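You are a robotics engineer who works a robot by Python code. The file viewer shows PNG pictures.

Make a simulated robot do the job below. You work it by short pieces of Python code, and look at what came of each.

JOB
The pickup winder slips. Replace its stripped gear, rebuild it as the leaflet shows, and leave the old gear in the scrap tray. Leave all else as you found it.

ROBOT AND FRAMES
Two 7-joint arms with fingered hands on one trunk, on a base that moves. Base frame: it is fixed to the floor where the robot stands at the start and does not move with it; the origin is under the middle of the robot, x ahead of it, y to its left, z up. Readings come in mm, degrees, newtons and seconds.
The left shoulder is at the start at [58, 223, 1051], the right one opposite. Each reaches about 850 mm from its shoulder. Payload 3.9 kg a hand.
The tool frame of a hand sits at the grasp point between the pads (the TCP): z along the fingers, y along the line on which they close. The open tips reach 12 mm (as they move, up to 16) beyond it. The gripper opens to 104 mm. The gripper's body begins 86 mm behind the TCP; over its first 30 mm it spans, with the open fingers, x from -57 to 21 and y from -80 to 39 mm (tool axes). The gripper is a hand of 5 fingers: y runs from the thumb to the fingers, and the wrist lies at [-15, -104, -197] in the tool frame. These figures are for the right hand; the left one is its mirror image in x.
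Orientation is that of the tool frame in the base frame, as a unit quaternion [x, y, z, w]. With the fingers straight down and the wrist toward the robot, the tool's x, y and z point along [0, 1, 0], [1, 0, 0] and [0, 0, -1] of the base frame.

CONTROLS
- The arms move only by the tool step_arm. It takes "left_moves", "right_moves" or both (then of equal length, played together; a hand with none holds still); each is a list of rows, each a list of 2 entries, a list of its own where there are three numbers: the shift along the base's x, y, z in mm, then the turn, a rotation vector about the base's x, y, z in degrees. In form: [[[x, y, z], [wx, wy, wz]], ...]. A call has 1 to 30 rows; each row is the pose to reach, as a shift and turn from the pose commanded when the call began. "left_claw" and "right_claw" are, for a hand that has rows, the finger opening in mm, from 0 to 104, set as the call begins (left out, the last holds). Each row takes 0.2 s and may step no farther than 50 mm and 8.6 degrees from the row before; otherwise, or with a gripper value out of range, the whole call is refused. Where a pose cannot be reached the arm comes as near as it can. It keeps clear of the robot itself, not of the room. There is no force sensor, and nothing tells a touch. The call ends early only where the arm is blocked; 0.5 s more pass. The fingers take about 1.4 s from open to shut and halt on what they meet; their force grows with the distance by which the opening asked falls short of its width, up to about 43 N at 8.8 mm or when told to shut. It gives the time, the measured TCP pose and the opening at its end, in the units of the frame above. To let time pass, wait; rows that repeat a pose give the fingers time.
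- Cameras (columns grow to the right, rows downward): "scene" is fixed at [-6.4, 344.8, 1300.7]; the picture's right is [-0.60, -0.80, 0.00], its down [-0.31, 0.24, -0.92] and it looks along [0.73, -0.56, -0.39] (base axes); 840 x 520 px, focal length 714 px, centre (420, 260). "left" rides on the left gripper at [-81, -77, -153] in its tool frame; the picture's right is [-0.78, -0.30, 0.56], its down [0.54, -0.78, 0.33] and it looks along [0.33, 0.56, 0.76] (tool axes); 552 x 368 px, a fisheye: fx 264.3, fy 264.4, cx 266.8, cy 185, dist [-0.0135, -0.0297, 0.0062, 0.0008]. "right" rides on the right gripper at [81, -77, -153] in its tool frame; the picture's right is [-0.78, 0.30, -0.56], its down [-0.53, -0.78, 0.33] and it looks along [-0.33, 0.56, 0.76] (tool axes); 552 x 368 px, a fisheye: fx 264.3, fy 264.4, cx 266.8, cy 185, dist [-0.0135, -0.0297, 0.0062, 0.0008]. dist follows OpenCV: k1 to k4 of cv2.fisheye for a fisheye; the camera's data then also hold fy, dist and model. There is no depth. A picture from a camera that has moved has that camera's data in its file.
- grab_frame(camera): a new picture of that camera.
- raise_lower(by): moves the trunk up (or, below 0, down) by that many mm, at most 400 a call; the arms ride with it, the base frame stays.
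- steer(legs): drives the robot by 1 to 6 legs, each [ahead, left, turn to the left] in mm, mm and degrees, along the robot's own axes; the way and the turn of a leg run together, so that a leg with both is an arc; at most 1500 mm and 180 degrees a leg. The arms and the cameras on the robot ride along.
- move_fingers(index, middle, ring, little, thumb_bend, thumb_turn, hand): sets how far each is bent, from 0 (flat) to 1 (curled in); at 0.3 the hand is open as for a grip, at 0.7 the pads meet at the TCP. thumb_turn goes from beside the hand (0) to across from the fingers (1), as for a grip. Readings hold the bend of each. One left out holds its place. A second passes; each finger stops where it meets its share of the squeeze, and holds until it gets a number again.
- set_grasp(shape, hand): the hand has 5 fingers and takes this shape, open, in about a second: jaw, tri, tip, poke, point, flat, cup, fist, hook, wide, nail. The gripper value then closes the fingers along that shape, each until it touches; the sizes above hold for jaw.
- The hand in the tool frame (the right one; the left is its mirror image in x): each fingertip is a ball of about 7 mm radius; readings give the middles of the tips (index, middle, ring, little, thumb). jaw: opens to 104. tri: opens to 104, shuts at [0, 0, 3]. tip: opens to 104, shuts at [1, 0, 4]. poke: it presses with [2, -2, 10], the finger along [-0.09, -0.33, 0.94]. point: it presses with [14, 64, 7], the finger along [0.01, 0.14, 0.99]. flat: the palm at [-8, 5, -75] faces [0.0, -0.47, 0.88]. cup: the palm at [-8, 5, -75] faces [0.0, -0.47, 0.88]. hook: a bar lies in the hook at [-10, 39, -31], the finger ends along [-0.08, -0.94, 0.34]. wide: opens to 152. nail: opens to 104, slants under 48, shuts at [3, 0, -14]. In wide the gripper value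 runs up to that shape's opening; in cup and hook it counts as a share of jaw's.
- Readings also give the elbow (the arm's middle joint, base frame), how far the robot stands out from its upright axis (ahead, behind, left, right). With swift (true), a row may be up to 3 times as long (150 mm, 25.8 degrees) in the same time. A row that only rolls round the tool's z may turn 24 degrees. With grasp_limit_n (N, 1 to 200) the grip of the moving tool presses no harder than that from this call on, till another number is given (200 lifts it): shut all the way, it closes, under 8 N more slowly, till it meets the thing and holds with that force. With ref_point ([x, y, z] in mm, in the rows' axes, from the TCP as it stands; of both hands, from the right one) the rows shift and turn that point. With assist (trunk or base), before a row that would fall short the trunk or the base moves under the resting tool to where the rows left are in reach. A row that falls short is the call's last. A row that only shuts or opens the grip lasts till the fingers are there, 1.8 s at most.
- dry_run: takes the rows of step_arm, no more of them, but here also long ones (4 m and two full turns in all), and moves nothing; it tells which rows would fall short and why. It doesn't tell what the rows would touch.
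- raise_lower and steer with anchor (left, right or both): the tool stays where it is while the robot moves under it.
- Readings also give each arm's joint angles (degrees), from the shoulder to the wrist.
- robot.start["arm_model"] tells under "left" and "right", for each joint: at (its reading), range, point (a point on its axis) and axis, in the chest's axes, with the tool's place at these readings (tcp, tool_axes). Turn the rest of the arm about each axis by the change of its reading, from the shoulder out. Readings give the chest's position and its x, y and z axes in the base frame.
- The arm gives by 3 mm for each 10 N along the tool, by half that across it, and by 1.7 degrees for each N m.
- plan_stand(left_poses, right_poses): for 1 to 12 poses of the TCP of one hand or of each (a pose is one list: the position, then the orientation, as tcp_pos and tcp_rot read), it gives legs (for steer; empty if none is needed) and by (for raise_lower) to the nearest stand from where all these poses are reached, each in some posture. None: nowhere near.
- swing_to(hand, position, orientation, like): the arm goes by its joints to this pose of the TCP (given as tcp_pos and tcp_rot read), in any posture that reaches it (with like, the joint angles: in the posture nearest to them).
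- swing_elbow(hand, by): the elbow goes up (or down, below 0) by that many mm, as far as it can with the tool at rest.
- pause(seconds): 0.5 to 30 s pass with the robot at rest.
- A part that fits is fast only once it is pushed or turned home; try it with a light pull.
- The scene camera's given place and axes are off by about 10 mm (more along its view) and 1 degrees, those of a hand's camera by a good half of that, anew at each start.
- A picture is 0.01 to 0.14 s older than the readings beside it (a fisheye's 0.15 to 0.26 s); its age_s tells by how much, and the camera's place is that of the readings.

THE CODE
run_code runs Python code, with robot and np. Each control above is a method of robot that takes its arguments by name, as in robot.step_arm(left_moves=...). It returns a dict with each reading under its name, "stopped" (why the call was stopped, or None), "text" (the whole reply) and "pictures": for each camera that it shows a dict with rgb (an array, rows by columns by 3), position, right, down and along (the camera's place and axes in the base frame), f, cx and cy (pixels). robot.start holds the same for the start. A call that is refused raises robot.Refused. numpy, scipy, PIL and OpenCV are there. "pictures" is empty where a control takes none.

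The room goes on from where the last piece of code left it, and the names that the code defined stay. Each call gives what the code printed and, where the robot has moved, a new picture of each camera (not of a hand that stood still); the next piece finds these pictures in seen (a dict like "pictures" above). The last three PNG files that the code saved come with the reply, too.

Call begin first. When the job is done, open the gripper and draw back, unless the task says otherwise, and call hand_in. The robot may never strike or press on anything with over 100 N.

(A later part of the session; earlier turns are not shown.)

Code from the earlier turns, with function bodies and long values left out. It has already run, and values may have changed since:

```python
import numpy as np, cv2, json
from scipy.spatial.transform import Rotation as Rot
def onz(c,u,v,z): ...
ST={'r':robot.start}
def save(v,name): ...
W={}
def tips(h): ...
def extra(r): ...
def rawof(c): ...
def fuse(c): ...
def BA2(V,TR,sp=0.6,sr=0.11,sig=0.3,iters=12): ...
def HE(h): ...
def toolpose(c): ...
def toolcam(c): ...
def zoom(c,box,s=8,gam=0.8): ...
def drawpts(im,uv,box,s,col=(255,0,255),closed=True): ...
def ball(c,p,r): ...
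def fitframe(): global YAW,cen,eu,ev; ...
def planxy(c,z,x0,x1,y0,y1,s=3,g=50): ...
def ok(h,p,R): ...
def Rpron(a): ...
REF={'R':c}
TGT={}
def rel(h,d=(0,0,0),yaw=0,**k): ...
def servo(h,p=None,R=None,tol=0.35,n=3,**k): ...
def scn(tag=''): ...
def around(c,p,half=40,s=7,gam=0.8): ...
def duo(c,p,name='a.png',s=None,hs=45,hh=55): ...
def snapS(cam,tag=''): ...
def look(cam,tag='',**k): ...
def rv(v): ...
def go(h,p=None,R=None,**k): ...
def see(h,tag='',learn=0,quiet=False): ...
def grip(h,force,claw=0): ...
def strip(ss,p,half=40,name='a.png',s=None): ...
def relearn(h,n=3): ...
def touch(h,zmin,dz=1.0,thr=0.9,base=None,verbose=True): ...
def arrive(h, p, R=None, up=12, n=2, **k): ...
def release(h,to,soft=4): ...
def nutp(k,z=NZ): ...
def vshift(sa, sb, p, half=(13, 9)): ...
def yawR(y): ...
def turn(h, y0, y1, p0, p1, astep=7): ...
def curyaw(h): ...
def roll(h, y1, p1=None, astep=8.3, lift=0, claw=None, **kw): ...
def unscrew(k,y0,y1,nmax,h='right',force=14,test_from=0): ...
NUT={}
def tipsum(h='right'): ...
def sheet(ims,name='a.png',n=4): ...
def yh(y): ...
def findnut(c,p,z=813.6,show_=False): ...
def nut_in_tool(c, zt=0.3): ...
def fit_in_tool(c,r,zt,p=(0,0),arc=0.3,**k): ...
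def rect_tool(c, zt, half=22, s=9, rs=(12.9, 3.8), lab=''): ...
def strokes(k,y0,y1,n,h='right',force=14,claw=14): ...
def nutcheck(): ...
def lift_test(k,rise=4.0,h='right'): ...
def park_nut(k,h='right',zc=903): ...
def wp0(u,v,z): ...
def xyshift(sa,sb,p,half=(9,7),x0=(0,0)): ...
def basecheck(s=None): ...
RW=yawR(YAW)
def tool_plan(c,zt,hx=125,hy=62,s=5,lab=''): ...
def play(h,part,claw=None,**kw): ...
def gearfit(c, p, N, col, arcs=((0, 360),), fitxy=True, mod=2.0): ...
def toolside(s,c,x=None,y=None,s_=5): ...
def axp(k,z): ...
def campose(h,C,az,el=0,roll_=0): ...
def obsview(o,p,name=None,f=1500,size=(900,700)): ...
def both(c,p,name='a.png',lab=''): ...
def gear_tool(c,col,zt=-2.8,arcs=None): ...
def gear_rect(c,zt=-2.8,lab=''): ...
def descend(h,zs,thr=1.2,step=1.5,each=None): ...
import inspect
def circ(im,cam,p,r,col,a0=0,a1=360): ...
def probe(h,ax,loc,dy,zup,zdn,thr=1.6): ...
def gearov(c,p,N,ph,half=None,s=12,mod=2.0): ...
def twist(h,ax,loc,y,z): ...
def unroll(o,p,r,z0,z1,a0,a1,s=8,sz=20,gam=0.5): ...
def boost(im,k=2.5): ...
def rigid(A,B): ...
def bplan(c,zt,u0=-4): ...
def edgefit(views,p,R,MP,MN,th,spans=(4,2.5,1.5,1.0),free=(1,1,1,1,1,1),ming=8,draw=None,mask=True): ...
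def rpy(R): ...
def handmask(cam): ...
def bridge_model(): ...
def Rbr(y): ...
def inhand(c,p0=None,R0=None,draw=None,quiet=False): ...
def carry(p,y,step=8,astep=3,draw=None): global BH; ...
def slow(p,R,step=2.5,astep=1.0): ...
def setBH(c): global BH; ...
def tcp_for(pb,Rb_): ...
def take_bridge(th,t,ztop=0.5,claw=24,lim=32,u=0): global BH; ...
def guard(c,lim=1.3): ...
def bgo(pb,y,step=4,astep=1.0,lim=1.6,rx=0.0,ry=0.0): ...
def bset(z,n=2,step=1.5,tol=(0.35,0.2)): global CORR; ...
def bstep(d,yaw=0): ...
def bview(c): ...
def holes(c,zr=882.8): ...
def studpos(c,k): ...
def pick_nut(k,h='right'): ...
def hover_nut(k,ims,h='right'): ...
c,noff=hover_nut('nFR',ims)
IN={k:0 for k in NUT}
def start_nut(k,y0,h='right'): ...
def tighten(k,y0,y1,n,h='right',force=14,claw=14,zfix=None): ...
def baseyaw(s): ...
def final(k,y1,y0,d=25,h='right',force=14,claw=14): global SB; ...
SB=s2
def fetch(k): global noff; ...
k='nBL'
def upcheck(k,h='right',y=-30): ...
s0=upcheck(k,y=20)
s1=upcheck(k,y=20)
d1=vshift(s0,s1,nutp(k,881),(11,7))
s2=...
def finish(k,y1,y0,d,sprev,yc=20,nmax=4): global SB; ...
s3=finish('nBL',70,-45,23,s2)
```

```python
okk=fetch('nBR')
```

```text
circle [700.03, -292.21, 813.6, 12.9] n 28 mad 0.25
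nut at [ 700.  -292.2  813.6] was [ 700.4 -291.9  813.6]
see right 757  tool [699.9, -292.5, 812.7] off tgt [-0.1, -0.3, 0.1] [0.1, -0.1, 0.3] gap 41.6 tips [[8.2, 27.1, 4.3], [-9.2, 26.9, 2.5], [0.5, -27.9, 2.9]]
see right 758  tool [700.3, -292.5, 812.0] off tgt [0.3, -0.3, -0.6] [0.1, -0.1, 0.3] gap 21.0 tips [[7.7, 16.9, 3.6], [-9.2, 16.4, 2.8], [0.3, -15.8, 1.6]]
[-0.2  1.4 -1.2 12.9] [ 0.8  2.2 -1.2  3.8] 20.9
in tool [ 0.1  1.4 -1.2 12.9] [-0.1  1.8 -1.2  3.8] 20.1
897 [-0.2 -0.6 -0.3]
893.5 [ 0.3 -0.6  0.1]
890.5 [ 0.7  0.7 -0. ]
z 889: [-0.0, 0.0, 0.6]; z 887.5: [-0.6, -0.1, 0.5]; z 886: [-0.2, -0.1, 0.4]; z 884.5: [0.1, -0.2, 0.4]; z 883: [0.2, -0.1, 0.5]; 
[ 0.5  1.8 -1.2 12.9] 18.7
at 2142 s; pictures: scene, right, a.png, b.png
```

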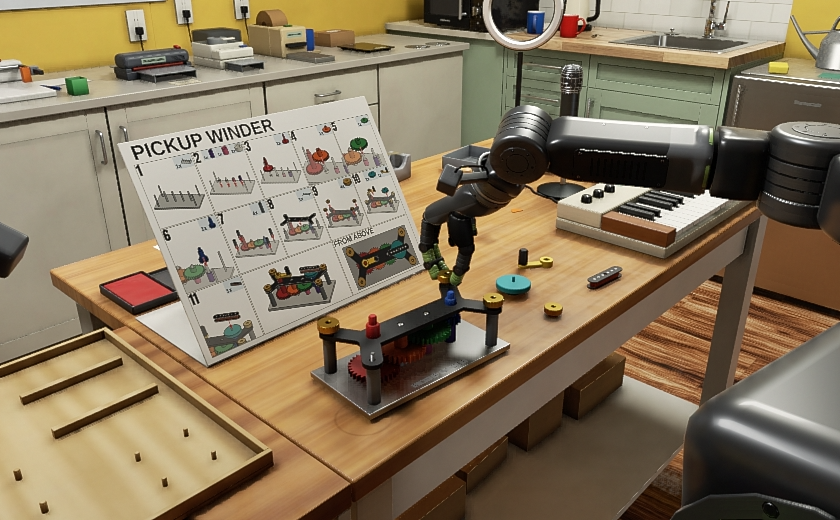

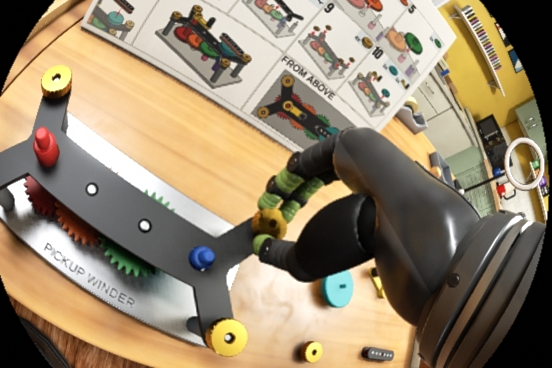

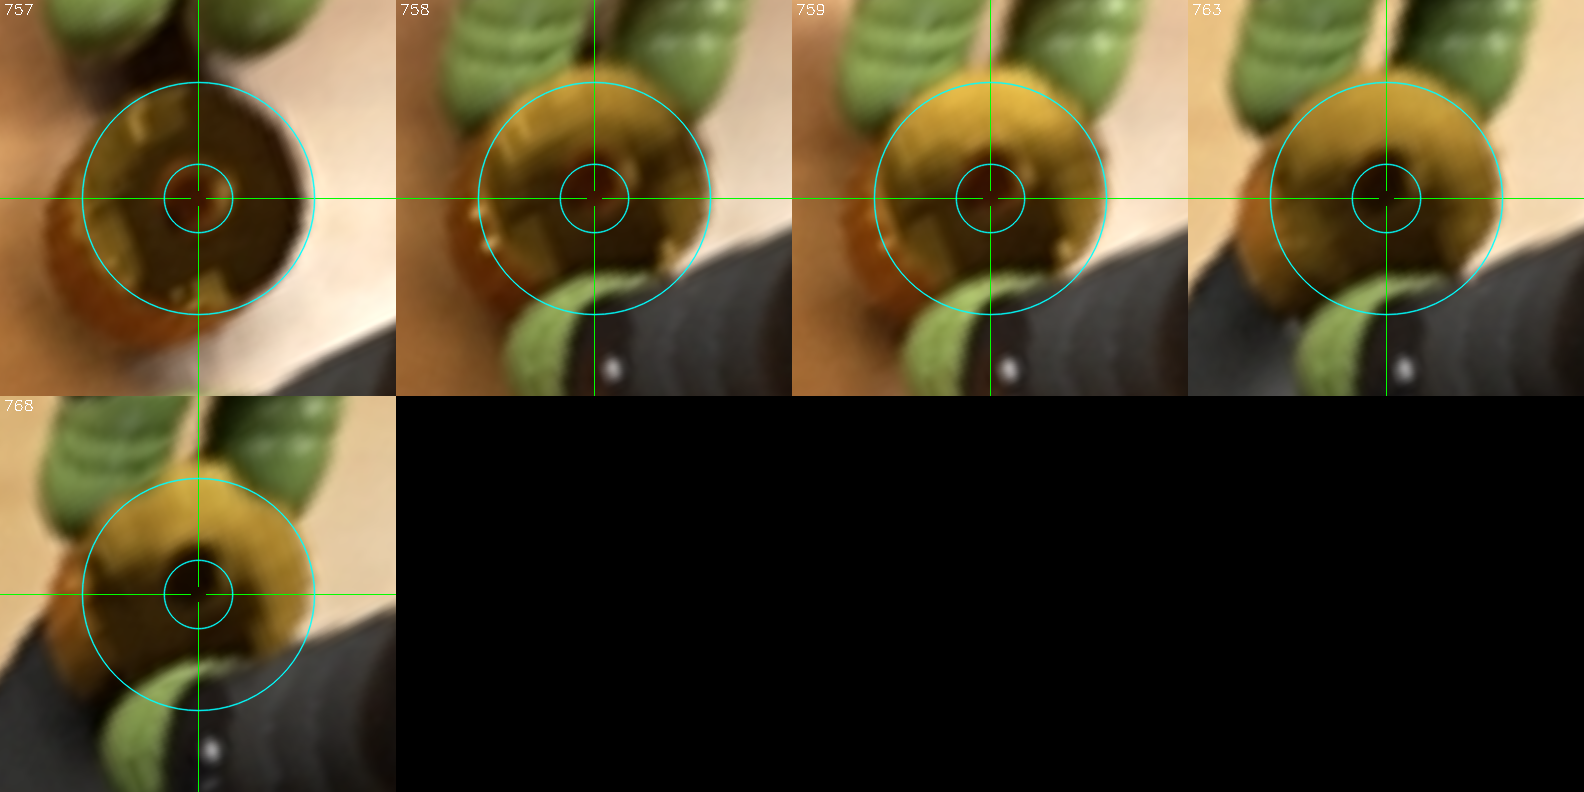

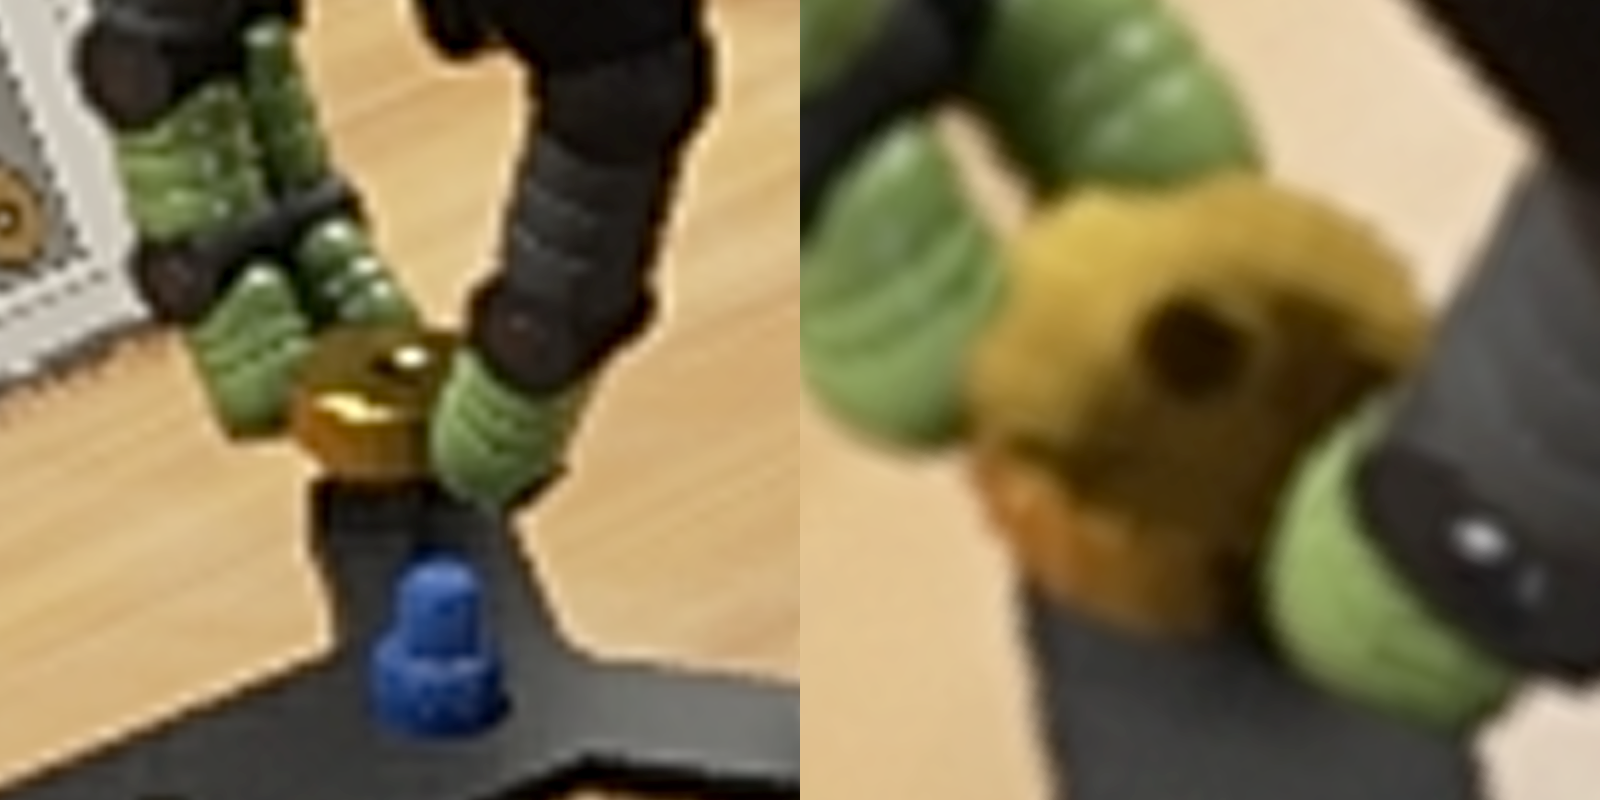

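```python
k='nBR'; c=start_nut(k,-65)
s0=upcheck(k,y=20); go('right',nutp(k,884),step=8)
tighten(k,-65,70,4); s1=upcheck(k,y=20); d1=vshift(s0,s1,nutp(k,881),(11,7)); print(d1)
if d1[0]<-1.0:
    go('right',nutp(k,883),step=8); tighten(k,-65,70,5); s2=upcheck(k,y=20); print(vshift(s1,s2,nutp(k,879),(11,7)))
    save(np.hstack([around(x,nutp(k,876),22,10) for x in (REF['scene2'],s0,s1,s2)]),'a.png')
```

```text
see right 770  tool [687.5, -211.9, 882.4] off tgt [-0.3, 0.4, 0.1] [-0.1, 0.3, 0.0] gap 17.7 tips [[9.5, 15.4, 4.6], [-8.8, 13.7, 3.0], [1.1, -14.6, 2.0]]

base shift [([0.6, 0.49], 0.45), ([0.07, 0.0], 0.21), ([0.59, 0.04], 0.12)]
nBR 205 20.3; nBR 340 19.3; nBR 475 18.1; nBR 610 21.9; 
base shift [([0.72, 0.45], 0.45), ([0.06, -0.17], 0.22), ([0.66, -0.17], 0.13)]
(-1.45, np.float64(0.97))
nBR 745 19.1; nBR 880 20.0; nBR 1015 16.7; nBR 1150 17.9; nBR 1285 19.3; 
base shift [([0.78, 0.45], 0.45), ([-0.57, -0.77], 0.26), ([0.73, -0.32], 0.13)]
(-1.85, np.float64(0.96))
at 2269 s; pictures: scene, right, a.png
```

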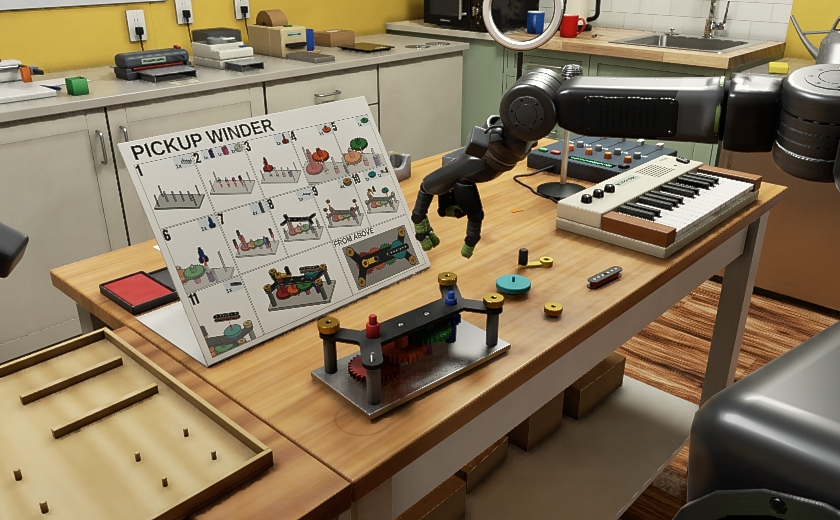

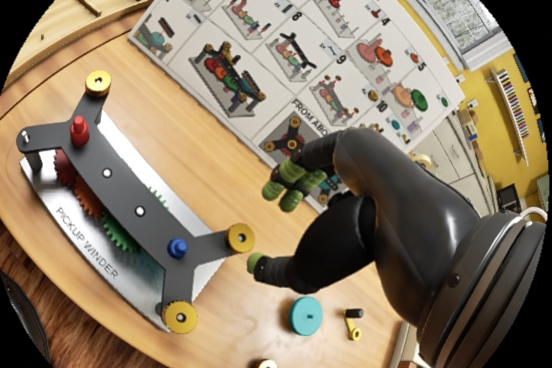

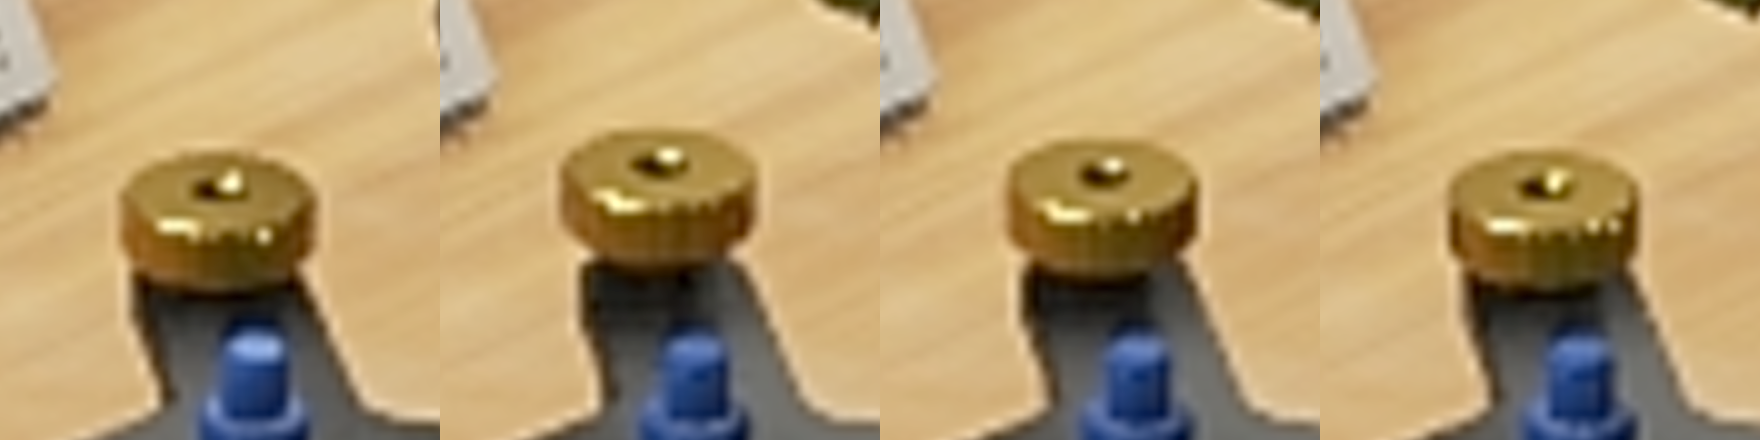

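```python
c=see('right'); x=findnut(c,W['nBR'],880.6); print(x-W['nBR']); W['nBR'][:2]+=0.7*(x-W['nBR'])[:2]
s3=finish('nBR',70,-65,27,s2)
print(vshift(REF['scene2'],s3,nutp('nBR',878),(11,7)))
save(np.hstack([around(x,nutp('nBR',876),22,10) for x in (REF['scene2'],s2,s3)]),'a.png')
```

```text
see right 778  tool [687.2, -212.7, 925.4] off tgt [-0.6, -0.4, 0.4] [0.1, -0.2, 0.1] gap 40.3 tips [[9.7, 28.4, 3.7], [-8.5, 26.6, 4.8], [-0.4, -27.9, 3.2]]
circle [687.54, -213.36, 880.6, 12.9] n 28 mad 0.21
[-0.3 -1.   0.4]
1312 yaw 43 res [0.23, 0.03, 0.43] [-1.2, 0.0, -0.1] gap 19.5 tips [[9.3, 15.8], [-8.5, 17.2], [0.2, -16.1]] base [-0.0, 0.0, 0.0, 0.0, -0.0, -0.0]
1339 yaw 16 res [-0.07, -0.21, 0.07] [-1.5, 0.6, 0.2] gap 19.4 tips [[9.3, 15.8], [-8.5, 17.2], [0.2, -16.1]] base [-0.0, 0.0, -0.0, 0.0, -0.0, 0.0]
1366 yaw -11 res [-0.27, -0.11, -0.29] [-1.4, 1.0, 0.2] gap 20.2 tips [[7.8, 15.8], [-8.5, 17.2], [-0.6, -16.0]] base [0.0, 0.0, 0.0, 0.0, -0.0, 0.0]
1393 yaw -38 res [-0.16, -0.38, -0.08] [-0.8, 1.3, 0.5] gap 20.7 tips [[7.9, 15.5], [-8.0, 15.6], [-0.6, -16.0]] base [0.0, -0.0, -0.0, 0.0, -0.0, 0.0]
1420 yaw -65 res [-0.03, -0.22, 0.12] [-0.5, 0.8, 0.7] gap 20.6 tips [[7.9, 15.5], [-8.0, 15.6], [-0.1, -16.8]] base [0.1, 0.0, 0.1, -0.2, -0.2, -0.1]

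base shift [([0.85, 0.43], 0.47), ([-0.8, -0.57], 0.26), ([0.83, -0.5], 0.12)]
sank (-0.25, np.float64(0.97)) expected 0.38
1447 yaw 43 res [0.24, -0.05, 0.28] [-0.7, -0.4, -0.5] gap 22.2 tips [[8.1, 15.7], [-7.9, 17.2], [-0.3, -16.5]] base [-0.0, 0.1, 0.0, 0.0, -0.0, 0.0]
1474 yaw 16 res [-0.13, -0.06, 0.07] [-1.2, -0.0, -0.1] gap 21.4 tips [[8.1, 15.7], [-9.0, 15.8], [-0.3, -16.5]] base [0.0, 0.1, 0.0, 0.0, -0.0, 0.0]
1501 yaw -11 res [-0.08, -0.19, 0.29] [-1.0, 1.1, 0.0] gap 20.9 tips [[9.0, 15.8], [-9.0, 15.8], [-0.3, -16.5]] base [0.0, 0.0, 0.0, 0.0, 0.0, 0.0]
1528 yaw -38 res [-0.21, -0.32, 0.25] [0.7, 3.0, 0.9] gap 20.4 tips [[7.4, 14.5], [-7.8, 17.8], [3.0, -15.9]] base [0.0, 0.0, 0.0, 0.0, -0.0, 0.0]
1555 yaw -65 res [-0.4, -0.36, 0.27] [1.1, 2.8, 1.6] gap 21.5 tips [[8.6, 14.6], [-8.4, 17.8], [0.9, -16.0]] base [0.0, 0.0, 0.2, -0.2, -0.6, 0.3]

base shift [([0.95, 0.53], 0.47), ([-1.76, 1.09], 0.26), ([1.1, -0.73], 0.13)]
sank (-0.15, np.float64(0.98)) expected 0.38
1582 yaw 43 res [0.1, 0.02, 0.09] [-0.8, -0.1, -0.1] gap 20.0 tips [[9.6, 14.6], [-8.4, 14.7], [0.0, -17.1]] base [-0.0, 0.0, 0.0, 0.0, -0.0, 0.0]
1609 yaw 16 res [0.16, 0.0, 0.45] [-1.6, 5.0, 0.7] gap 18.5 tips [[8.3, 11.8], [-8.2, 17.2], [5.0, -14.3]] base [0.0, 0.0, 0.0, 0.0, -0.0, 0.0]
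1636 yaw -11 res [0.34, -0.17, 0.57] [-0.7, 5.6, 1.4] gap 19.3 tips [[8.5, 13.3], [-8.6, 18.1], [-0.8, -15.7]] base [0.0, 0.0, -0.0, 0.0, -0.0, 0.0]
1663 yaw -38 res [-0.16, -0.19, 0.11] [0.5, 2.7, 1.9] gap 18.0 tips [[9.0, 14.1], [-9.0, 17.2], [-1.2, -17.5]] base [0.0, -0.0, 0.0, 0.0, -0.0, 0.0]
1690 yaw -65 res [-0.14, -0.09, 0.09] [-2.0, -0.3, 1.0] gap 17.7 tips [[9.0, 15.5], [-10.1, 13.6], [-2.6, -16.9]] base [-0.0, -0.0, 0.0, 0.0, -0.0, 0.1]

base shift [([0.94, 0.52], 0.46), ([-1.77, 1.08], 0.26), ([1.14, -0.74], 0.13)]
sank (-0.0, np.float64(0.99)) expected 0.38
(-0.05, np.float64(0.87))
at 2335 s; pictures: scene, a.png
```

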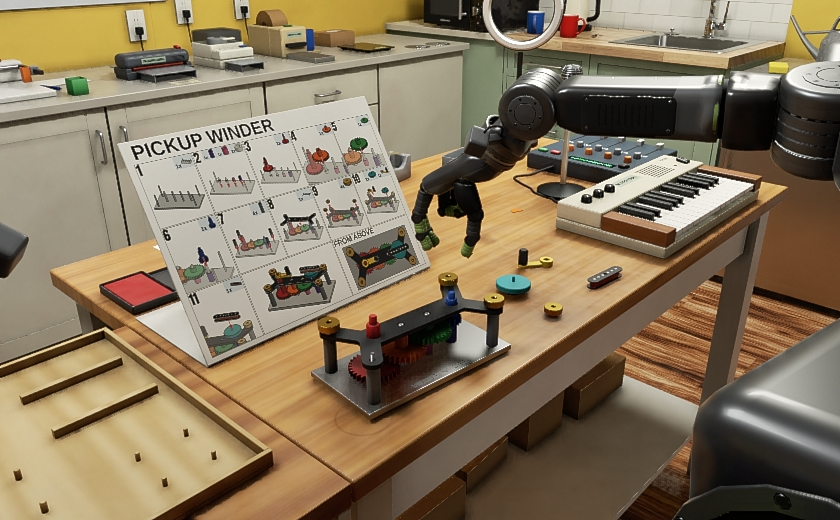

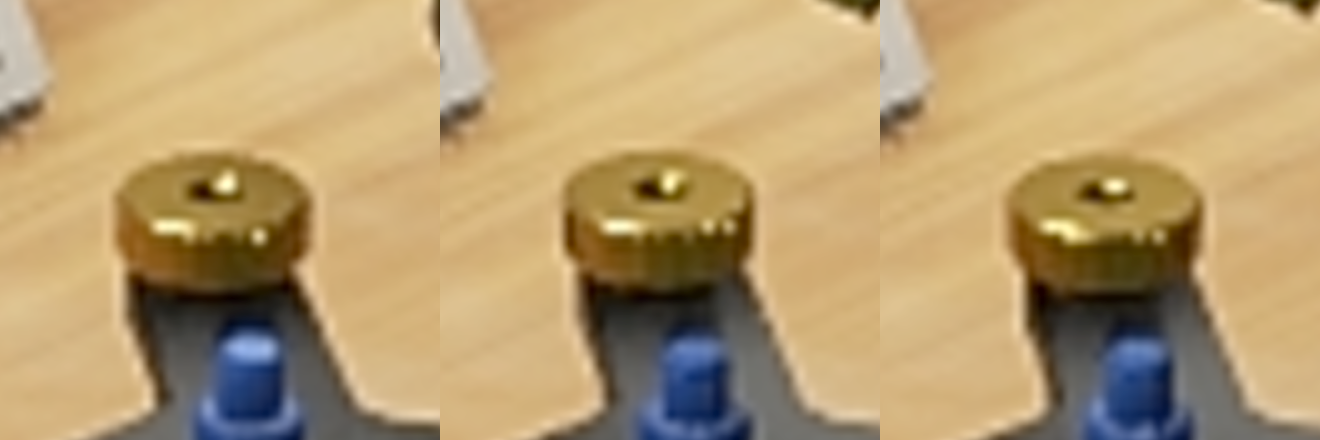

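```python
go('right',nutp('nFL',925),RW); go('right',nutp('nFL',915),RW,claw=56); c=see('right',learn=0.5); d=studpos(c,'nFL'); print(d); W['nFL'][:2]+=d
go('right',nutp('nFL',912)); c=see('right',learn=0.5); d=studpos(c,'nFL'); print(d); W['nFL'][:2]+=0.5*d
okk=fetch('nFL')
```

```text
see right 815  tool [584.8, -25.1, 915.3] off tgt [-0.4, -0.2, 0.3] [-0.3, -0.0, 0.2] gap 55.0 tips [[9.5, 35.6, 4.3], [-8.5, 34.9, 3.9], [0.0, -35.7, 2.5]]
[ 0.1 -0.3]
see right 816  tool [585.9, -25.2, 912.0] off tgt [0.6, -0.0, 0.0] [-0.0, -0.2, -0.3] gap 55.0 tips [[9.5, 35.6, 4.3], [-8.5, 34.9, 3.9], [0.0, -35.7, 2.5]]
[ 0.1 -0. ]
circle [625.41, -361.67, 813.6, 12.9] n 29 mad 0.19
nut at [ 625.4 -361.7  813.6] was [ 625.3 -361.2  813.6]
see right 820  tool [626.3, -361.8, 812.5] off tgt [0.9, -0.1, -0.1] [-0.1, -0.1, 0.2] gap 39.8 tips [[8.8, 27.6, 4.2], [-9.0, 26.7, 3.7], [-0.4, -28.2, 3.1]]
see right 821  tool [625.3, -361.9, 811.9] off tgt [-0.1, -0.2, -0.7] [-0.0, -0.1, -0.3] gap 22.3 tips [[8.5, 17.7, 2.9], [-8.6, 15.7, 3.4], [0.7, -15.9, 2.2]]
[ 0.6  1.7 -1.2 12.9] [ 0.4  1.8 -1.2  3.8] 22.0
in tool [ 1.1  0.6 -1.2 12.9] [-0.6  1.2 -1.2  3.8] 15.5
897 [-0.1 -0.3 -0.4]
893.5 [ 0.3 -0.2 -0.2]
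890.5 [ 0.8  0.2 -0.3]
z 889: [0.1, -0.3, 0.5]; z 887.5: [-0.2, 0.3, 0.6]; z 886: [-0.1, -0.0, 0.8]; z 884.5: [0.2, 0.1, 1.2]; CONTACT
[-0.4  2.6 -1.2 12.9] 15.5
at 2372 s; pictures: scene, right, a.png, b.png
```

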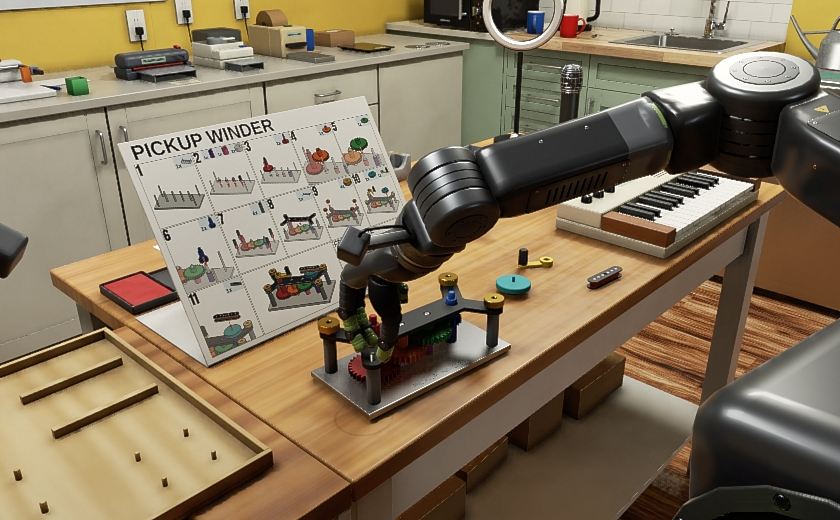

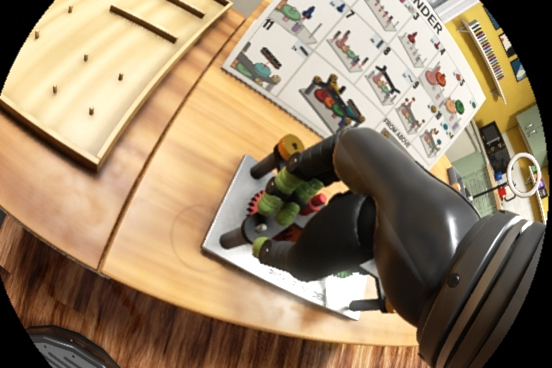

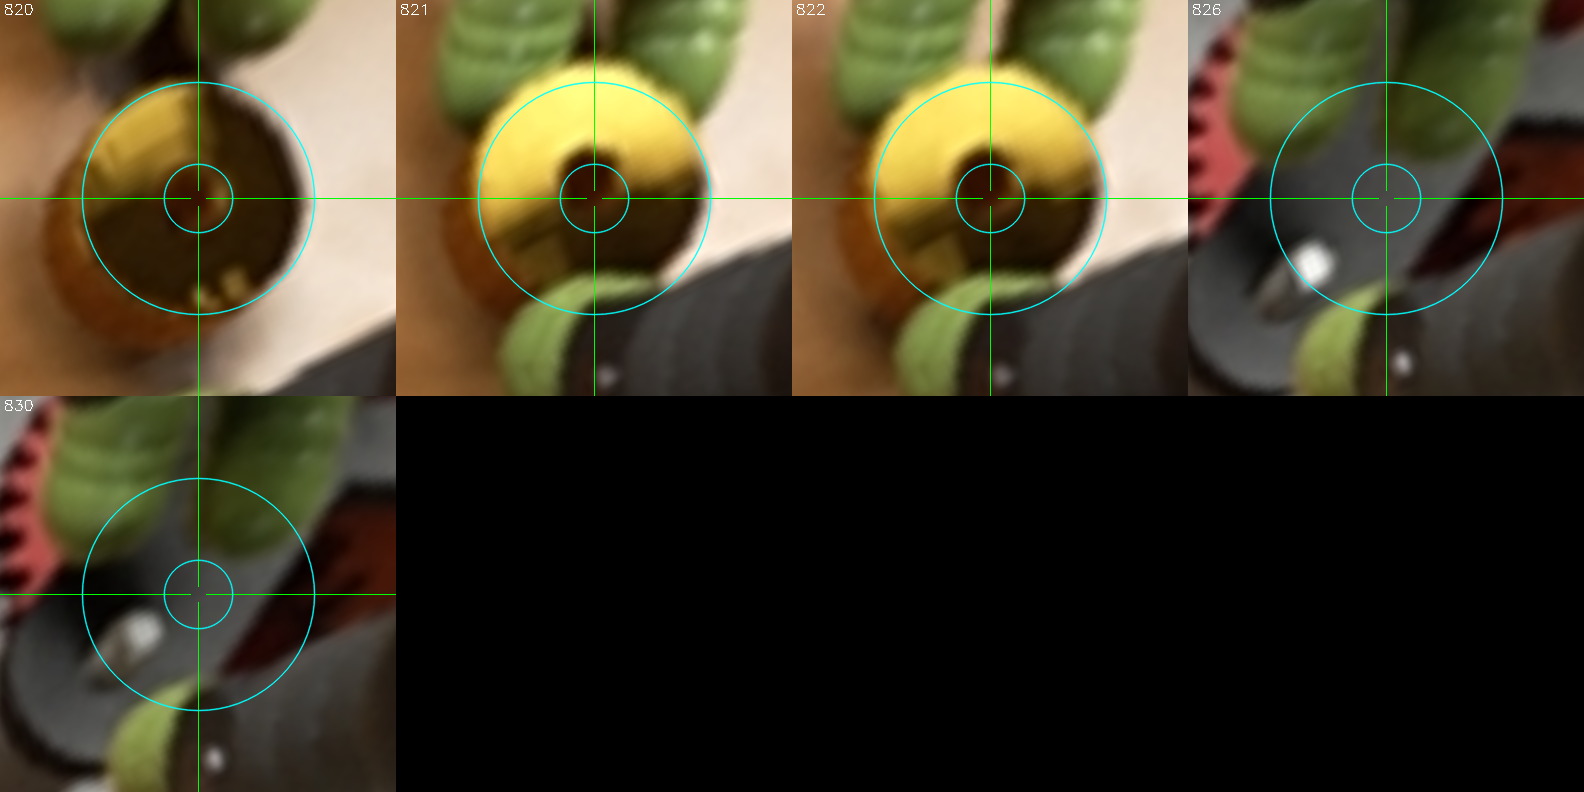

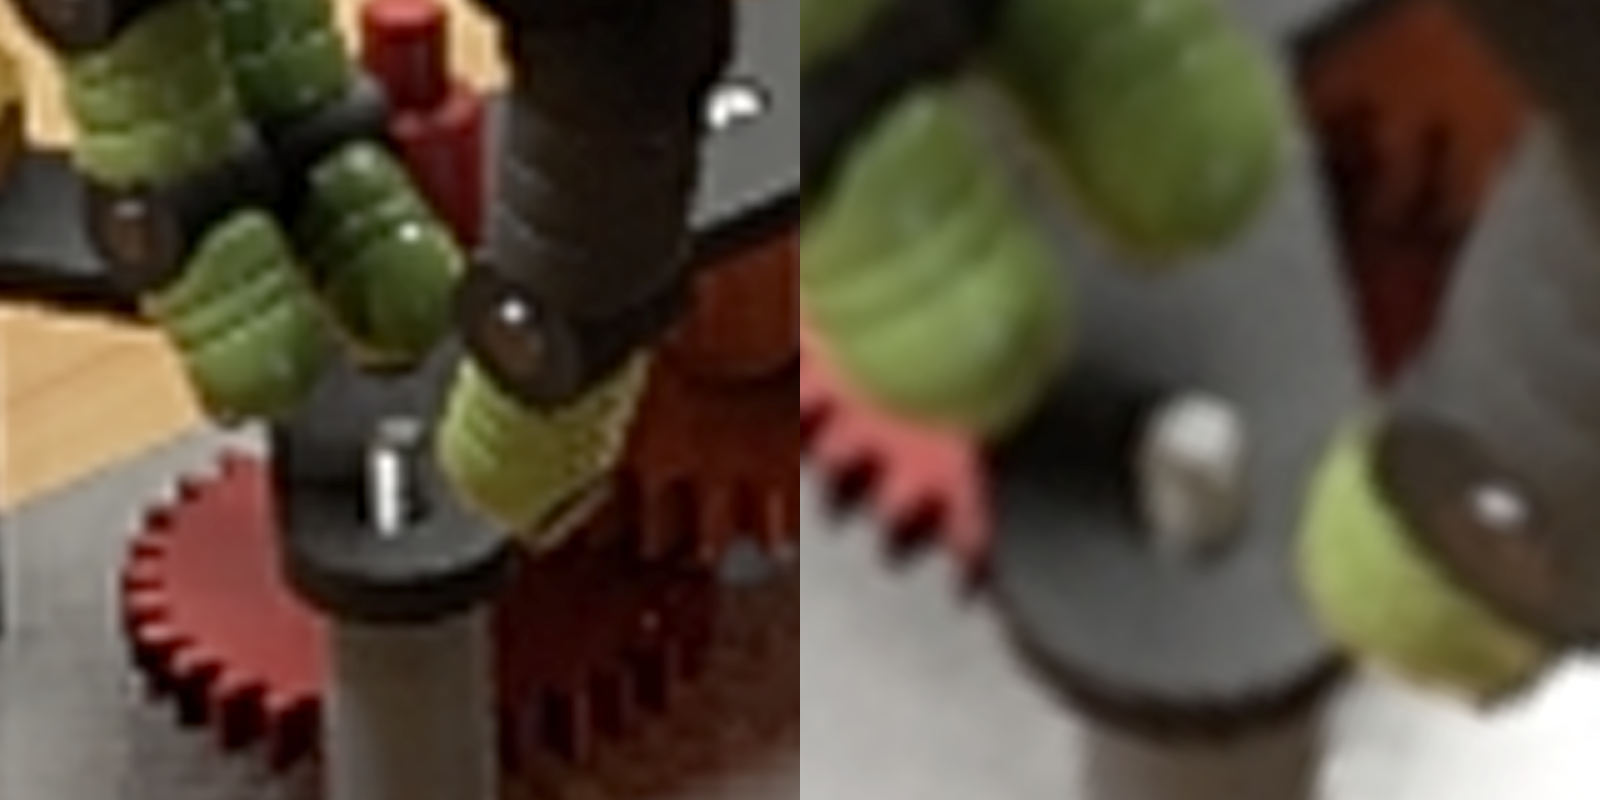

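```python
go('right',nutp('nFL',930),claw=40,step=12); go('right',[560,-200,990]); c1=see('right'); go('right',[560,-380,990]); c2=see('right'); s_=scn()
up=lambda x:cv2.resize(np.asarray(x['rgb']).astype(np.uint8),None,fx=2.6,fy=2.6,interpolation=cv2.INTER_CUBIC)
save(up(c1),'a.png'); save(up(c2),'b.png')
save(cv2.resize(np.asarray(s_['rgb']).astype(np.uint8)[200:520,260:760],None,fx=3.5,fy=3.5,interpolation=cv2.INTER_CUBIC),'c.png')
```

```text
see right 832  tool [559.7, -199.8, 990.4] off tgt [-0.3, 0.2, 0.4] [0.1, -0.1, 0.1] gap 40.1 tips [[9.0, 27.6, 3.7], [-8.8, 26.9, 4.2], [-0.5, -28.2, 3.1]]
see right 833  tool [559.3, -380.0, 989.9] off tgt [-0.7, -0.0, -0.1] [0.1, -0.1, 0.1] gap 40.1 tips [[9.0, 27.6, 3.7], [-8.8, 26.9, 4.2], [-0.5, -28.2, 3.1]]
at 2378 s; pictures: scene, right, a.png, b.png, c.png
```

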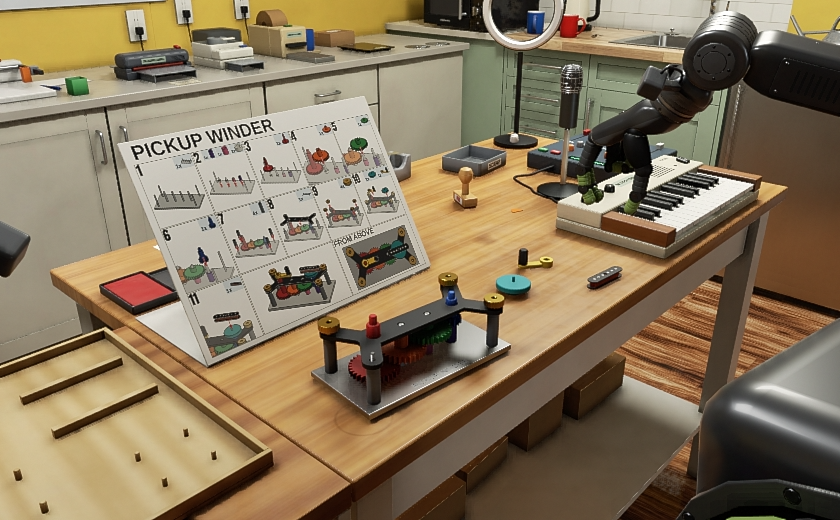

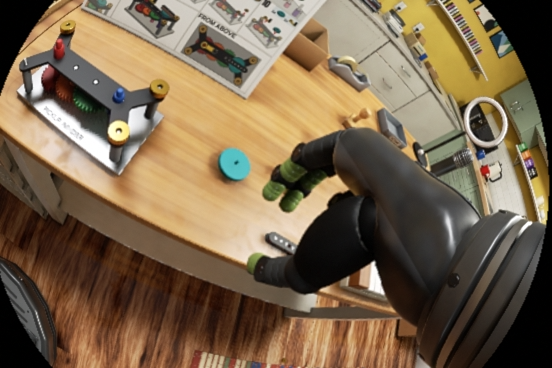

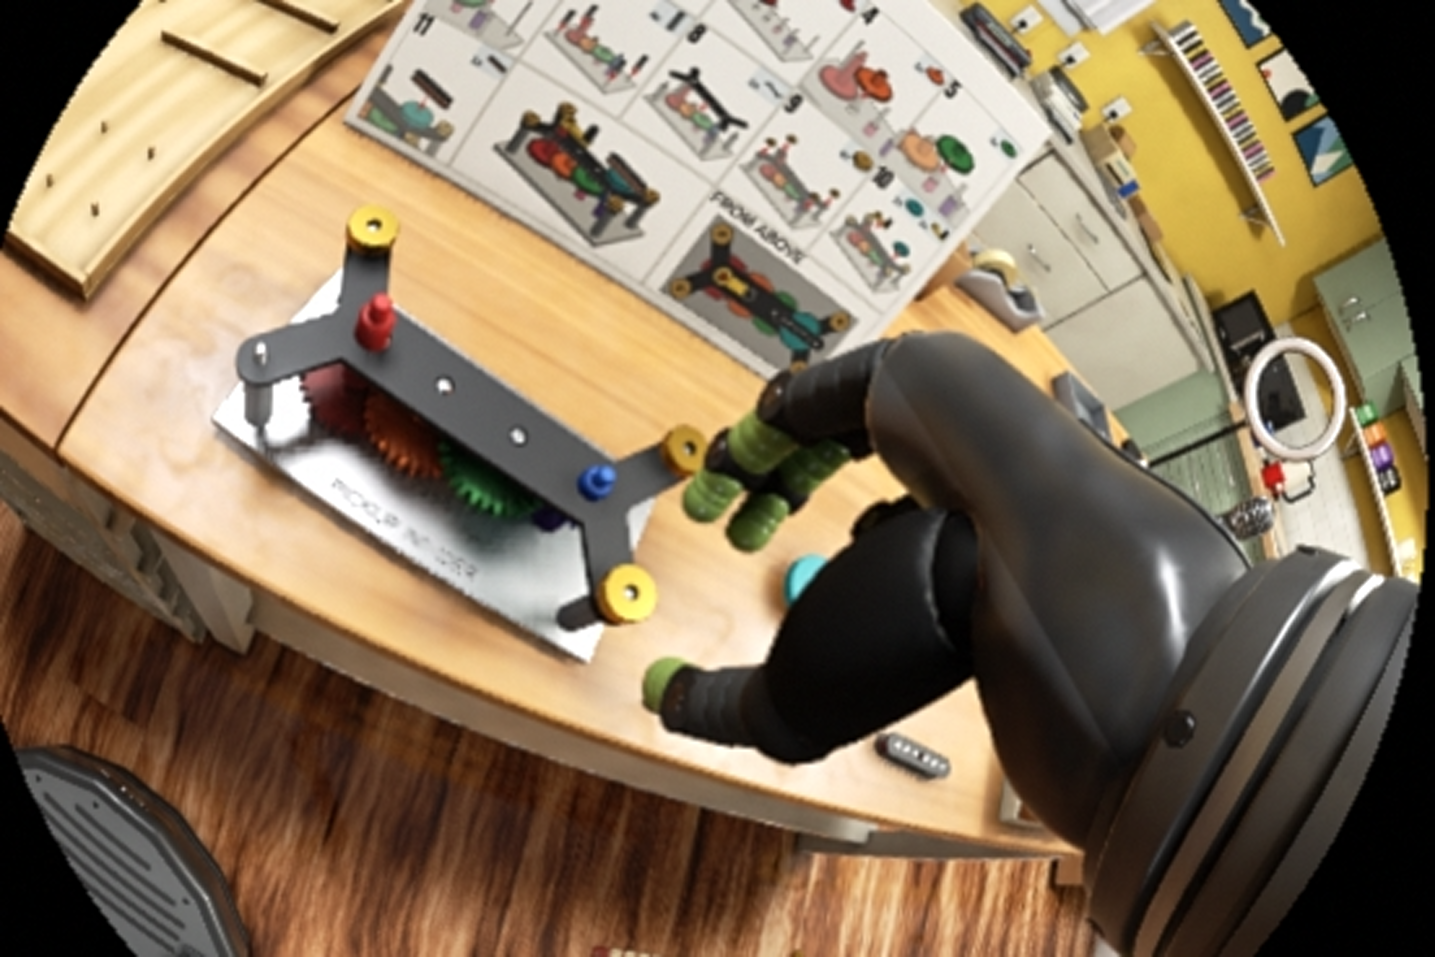

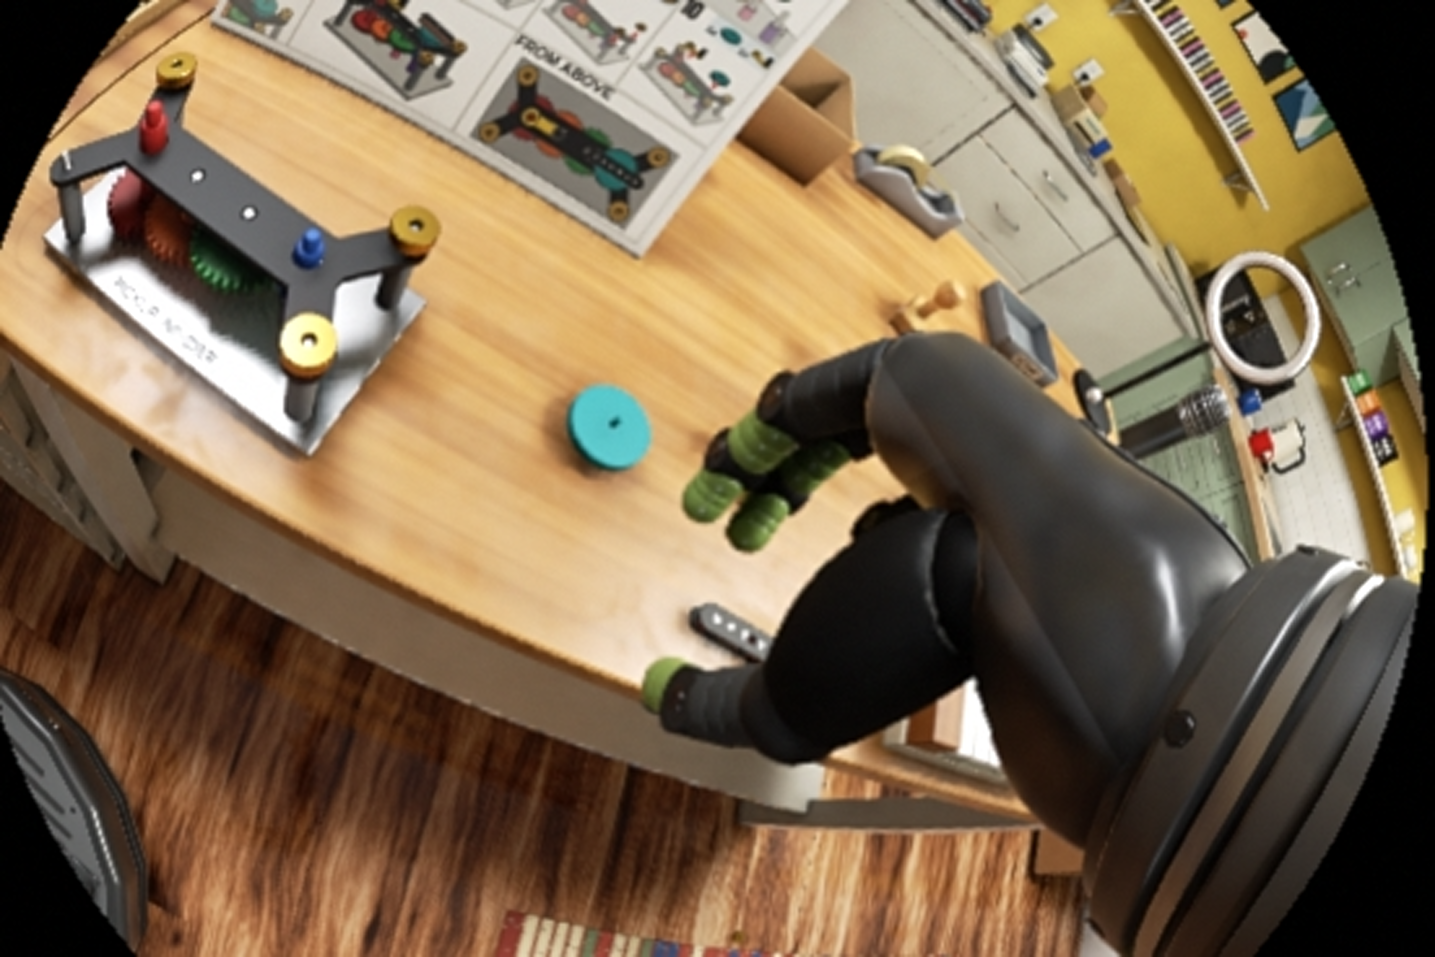

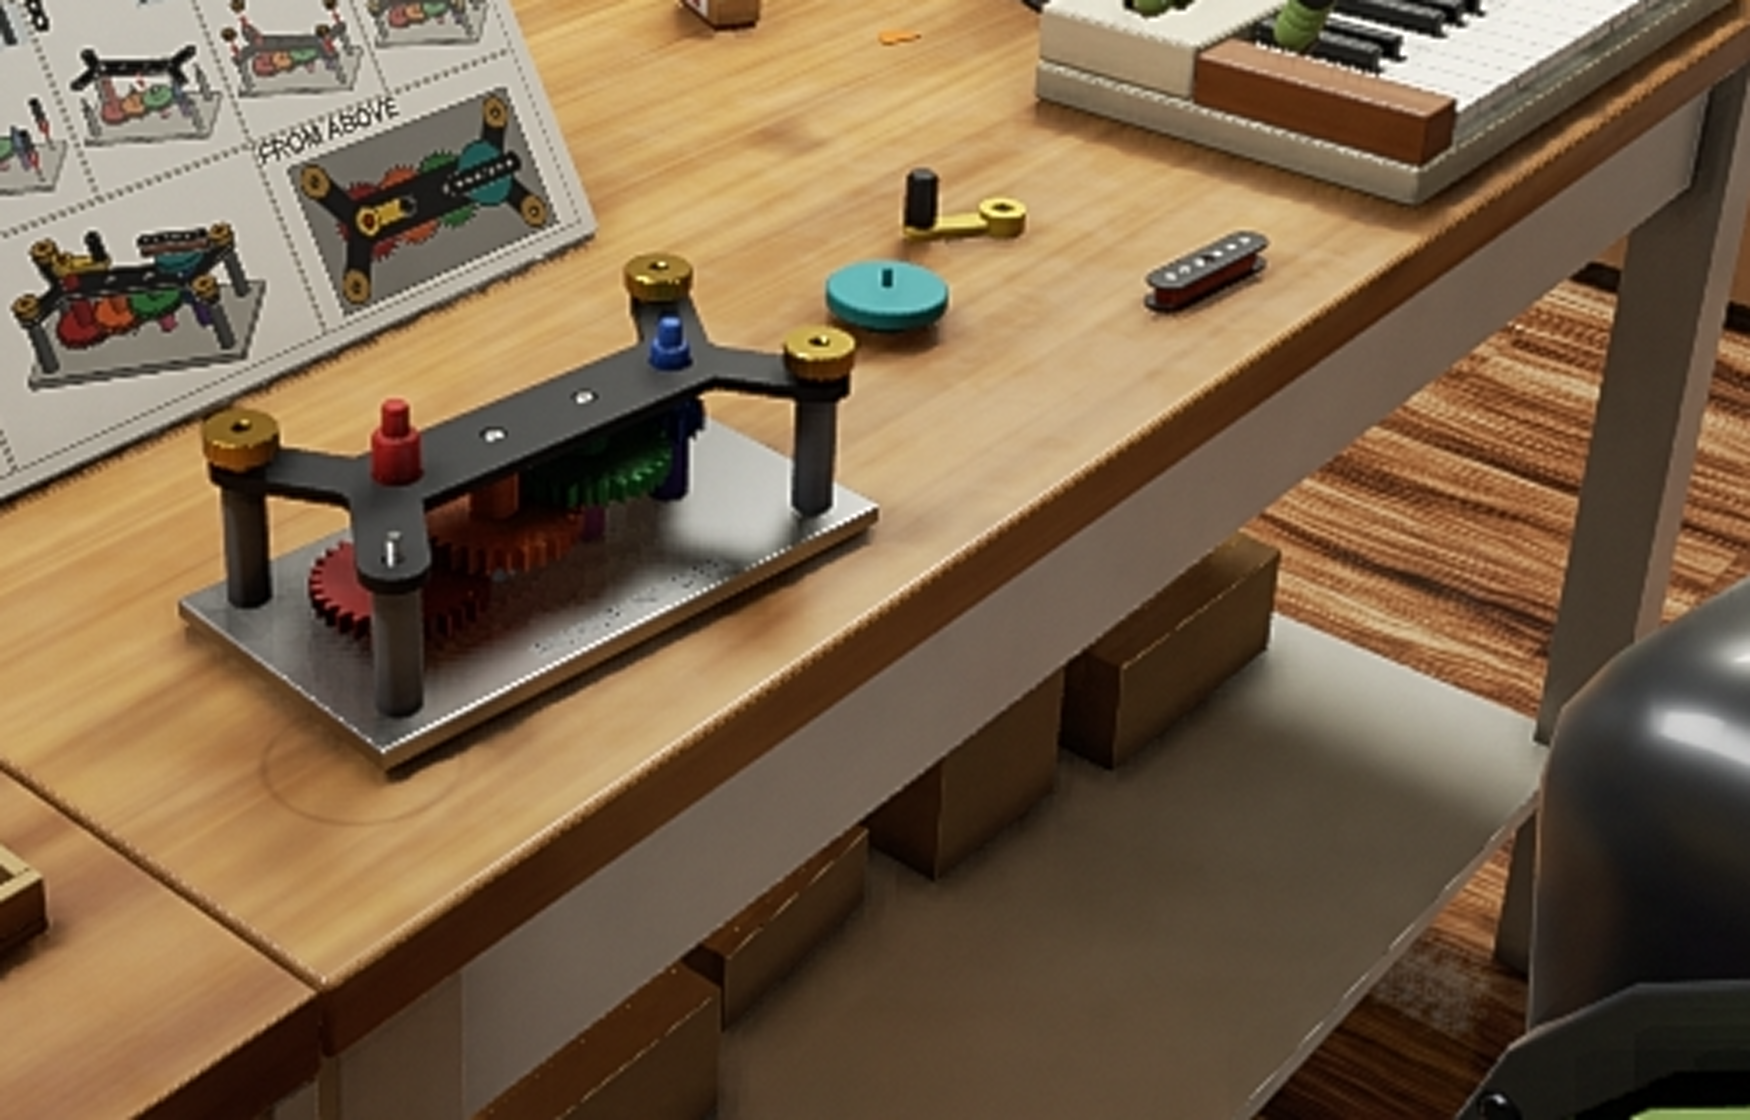

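```python
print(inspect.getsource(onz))
q1=onz(c1,(795/2.6,953/2.6),8); q2=onz(c2,(737/2.6,937/2.6),8); print(q1,q2)
go('right',[470,-480,960],yawR(-40)); c3=see('right')
save(np.hstack([obsview(c2,q2,f=2500,size=(700,700)),obsview(c3,q2,f=2500,size=(700,700))]),'a.png')
quat=lambda R:[float(x) for x in Rot.from_matrix(R).as_quat()]
for z in (12,50,100,150,200):
    try: r=robot.plan_stand(right_poses=[[float(q2[0]),float(q2[1]),z]+quat(yawR(-60))]); print(z,r['text'][:300])
    except Exception as e: print(z,e)
```

```text
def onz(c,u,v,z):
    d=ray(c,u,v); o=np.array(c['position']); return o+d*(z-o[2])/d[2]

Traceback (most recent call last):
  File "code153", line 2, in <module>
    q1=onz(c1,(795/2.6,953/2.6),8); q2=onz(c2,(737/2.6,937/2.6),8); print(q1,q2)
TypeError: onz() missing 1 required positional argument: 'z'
at 2378 s; pictures: none, as the robot has not moved
```

```python
q1=onz(c1,795/2.6-.3,953/2.6-.3,8); q2=onz(c2,737/2.6-.3,937/2.6-.3,8); print(q1,q2)
go('right',[470,-480,960],yawR(-40)); c3=see('right')
save(np.hstack([obsview(c2,q2,f=2500,size=(700,700)),obsview(c3,q2,f=2500,size=(700,700))]),'a.png')
quat=lambda R:[float(x) for x in Rot.from_matrix(R).as_quat()]
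for z in (12,50,100,150,200,300):
    try: r=robot.plan_stand(right_poses=[[float(q2[0]),float(q2[1]),z]+quat(yawR(-60))]); print(z,r['text'][:300] if isinstance(r,dict) else r)
    except Exception as e: print(z,e)
```

```text
[  519.5 -1241.9     8. ] [  513.3 -1247.5     8. ]
see right 835  tool [469.6, -479.9, 960.5] off tgt [-0.4, 0.1, 0.5] [0.0, -0.2, 0.3] gap 40.1 tips [[9.0, 27.6, 3.7], [-8.8, 26.9, 4.2], [-0.5, -28.2, 3.1]]
12 legs: None
by: None
50 legs: [[225.0, -900.0, 0.0]]
by: -200.0
100 legs: [[300.0, -900.0, 0.0]]
by: -200.0
150 legs: [[225.0, -825.0, 0.0]]
by: -200.0
200 legs: [[150.0, -750.0, 0.0]]
by: -200.0
300 legs: [[150.0, -600.0, 0.0]]
by: -200.0
at 2381 s; pictures: scene, right, a.png
```

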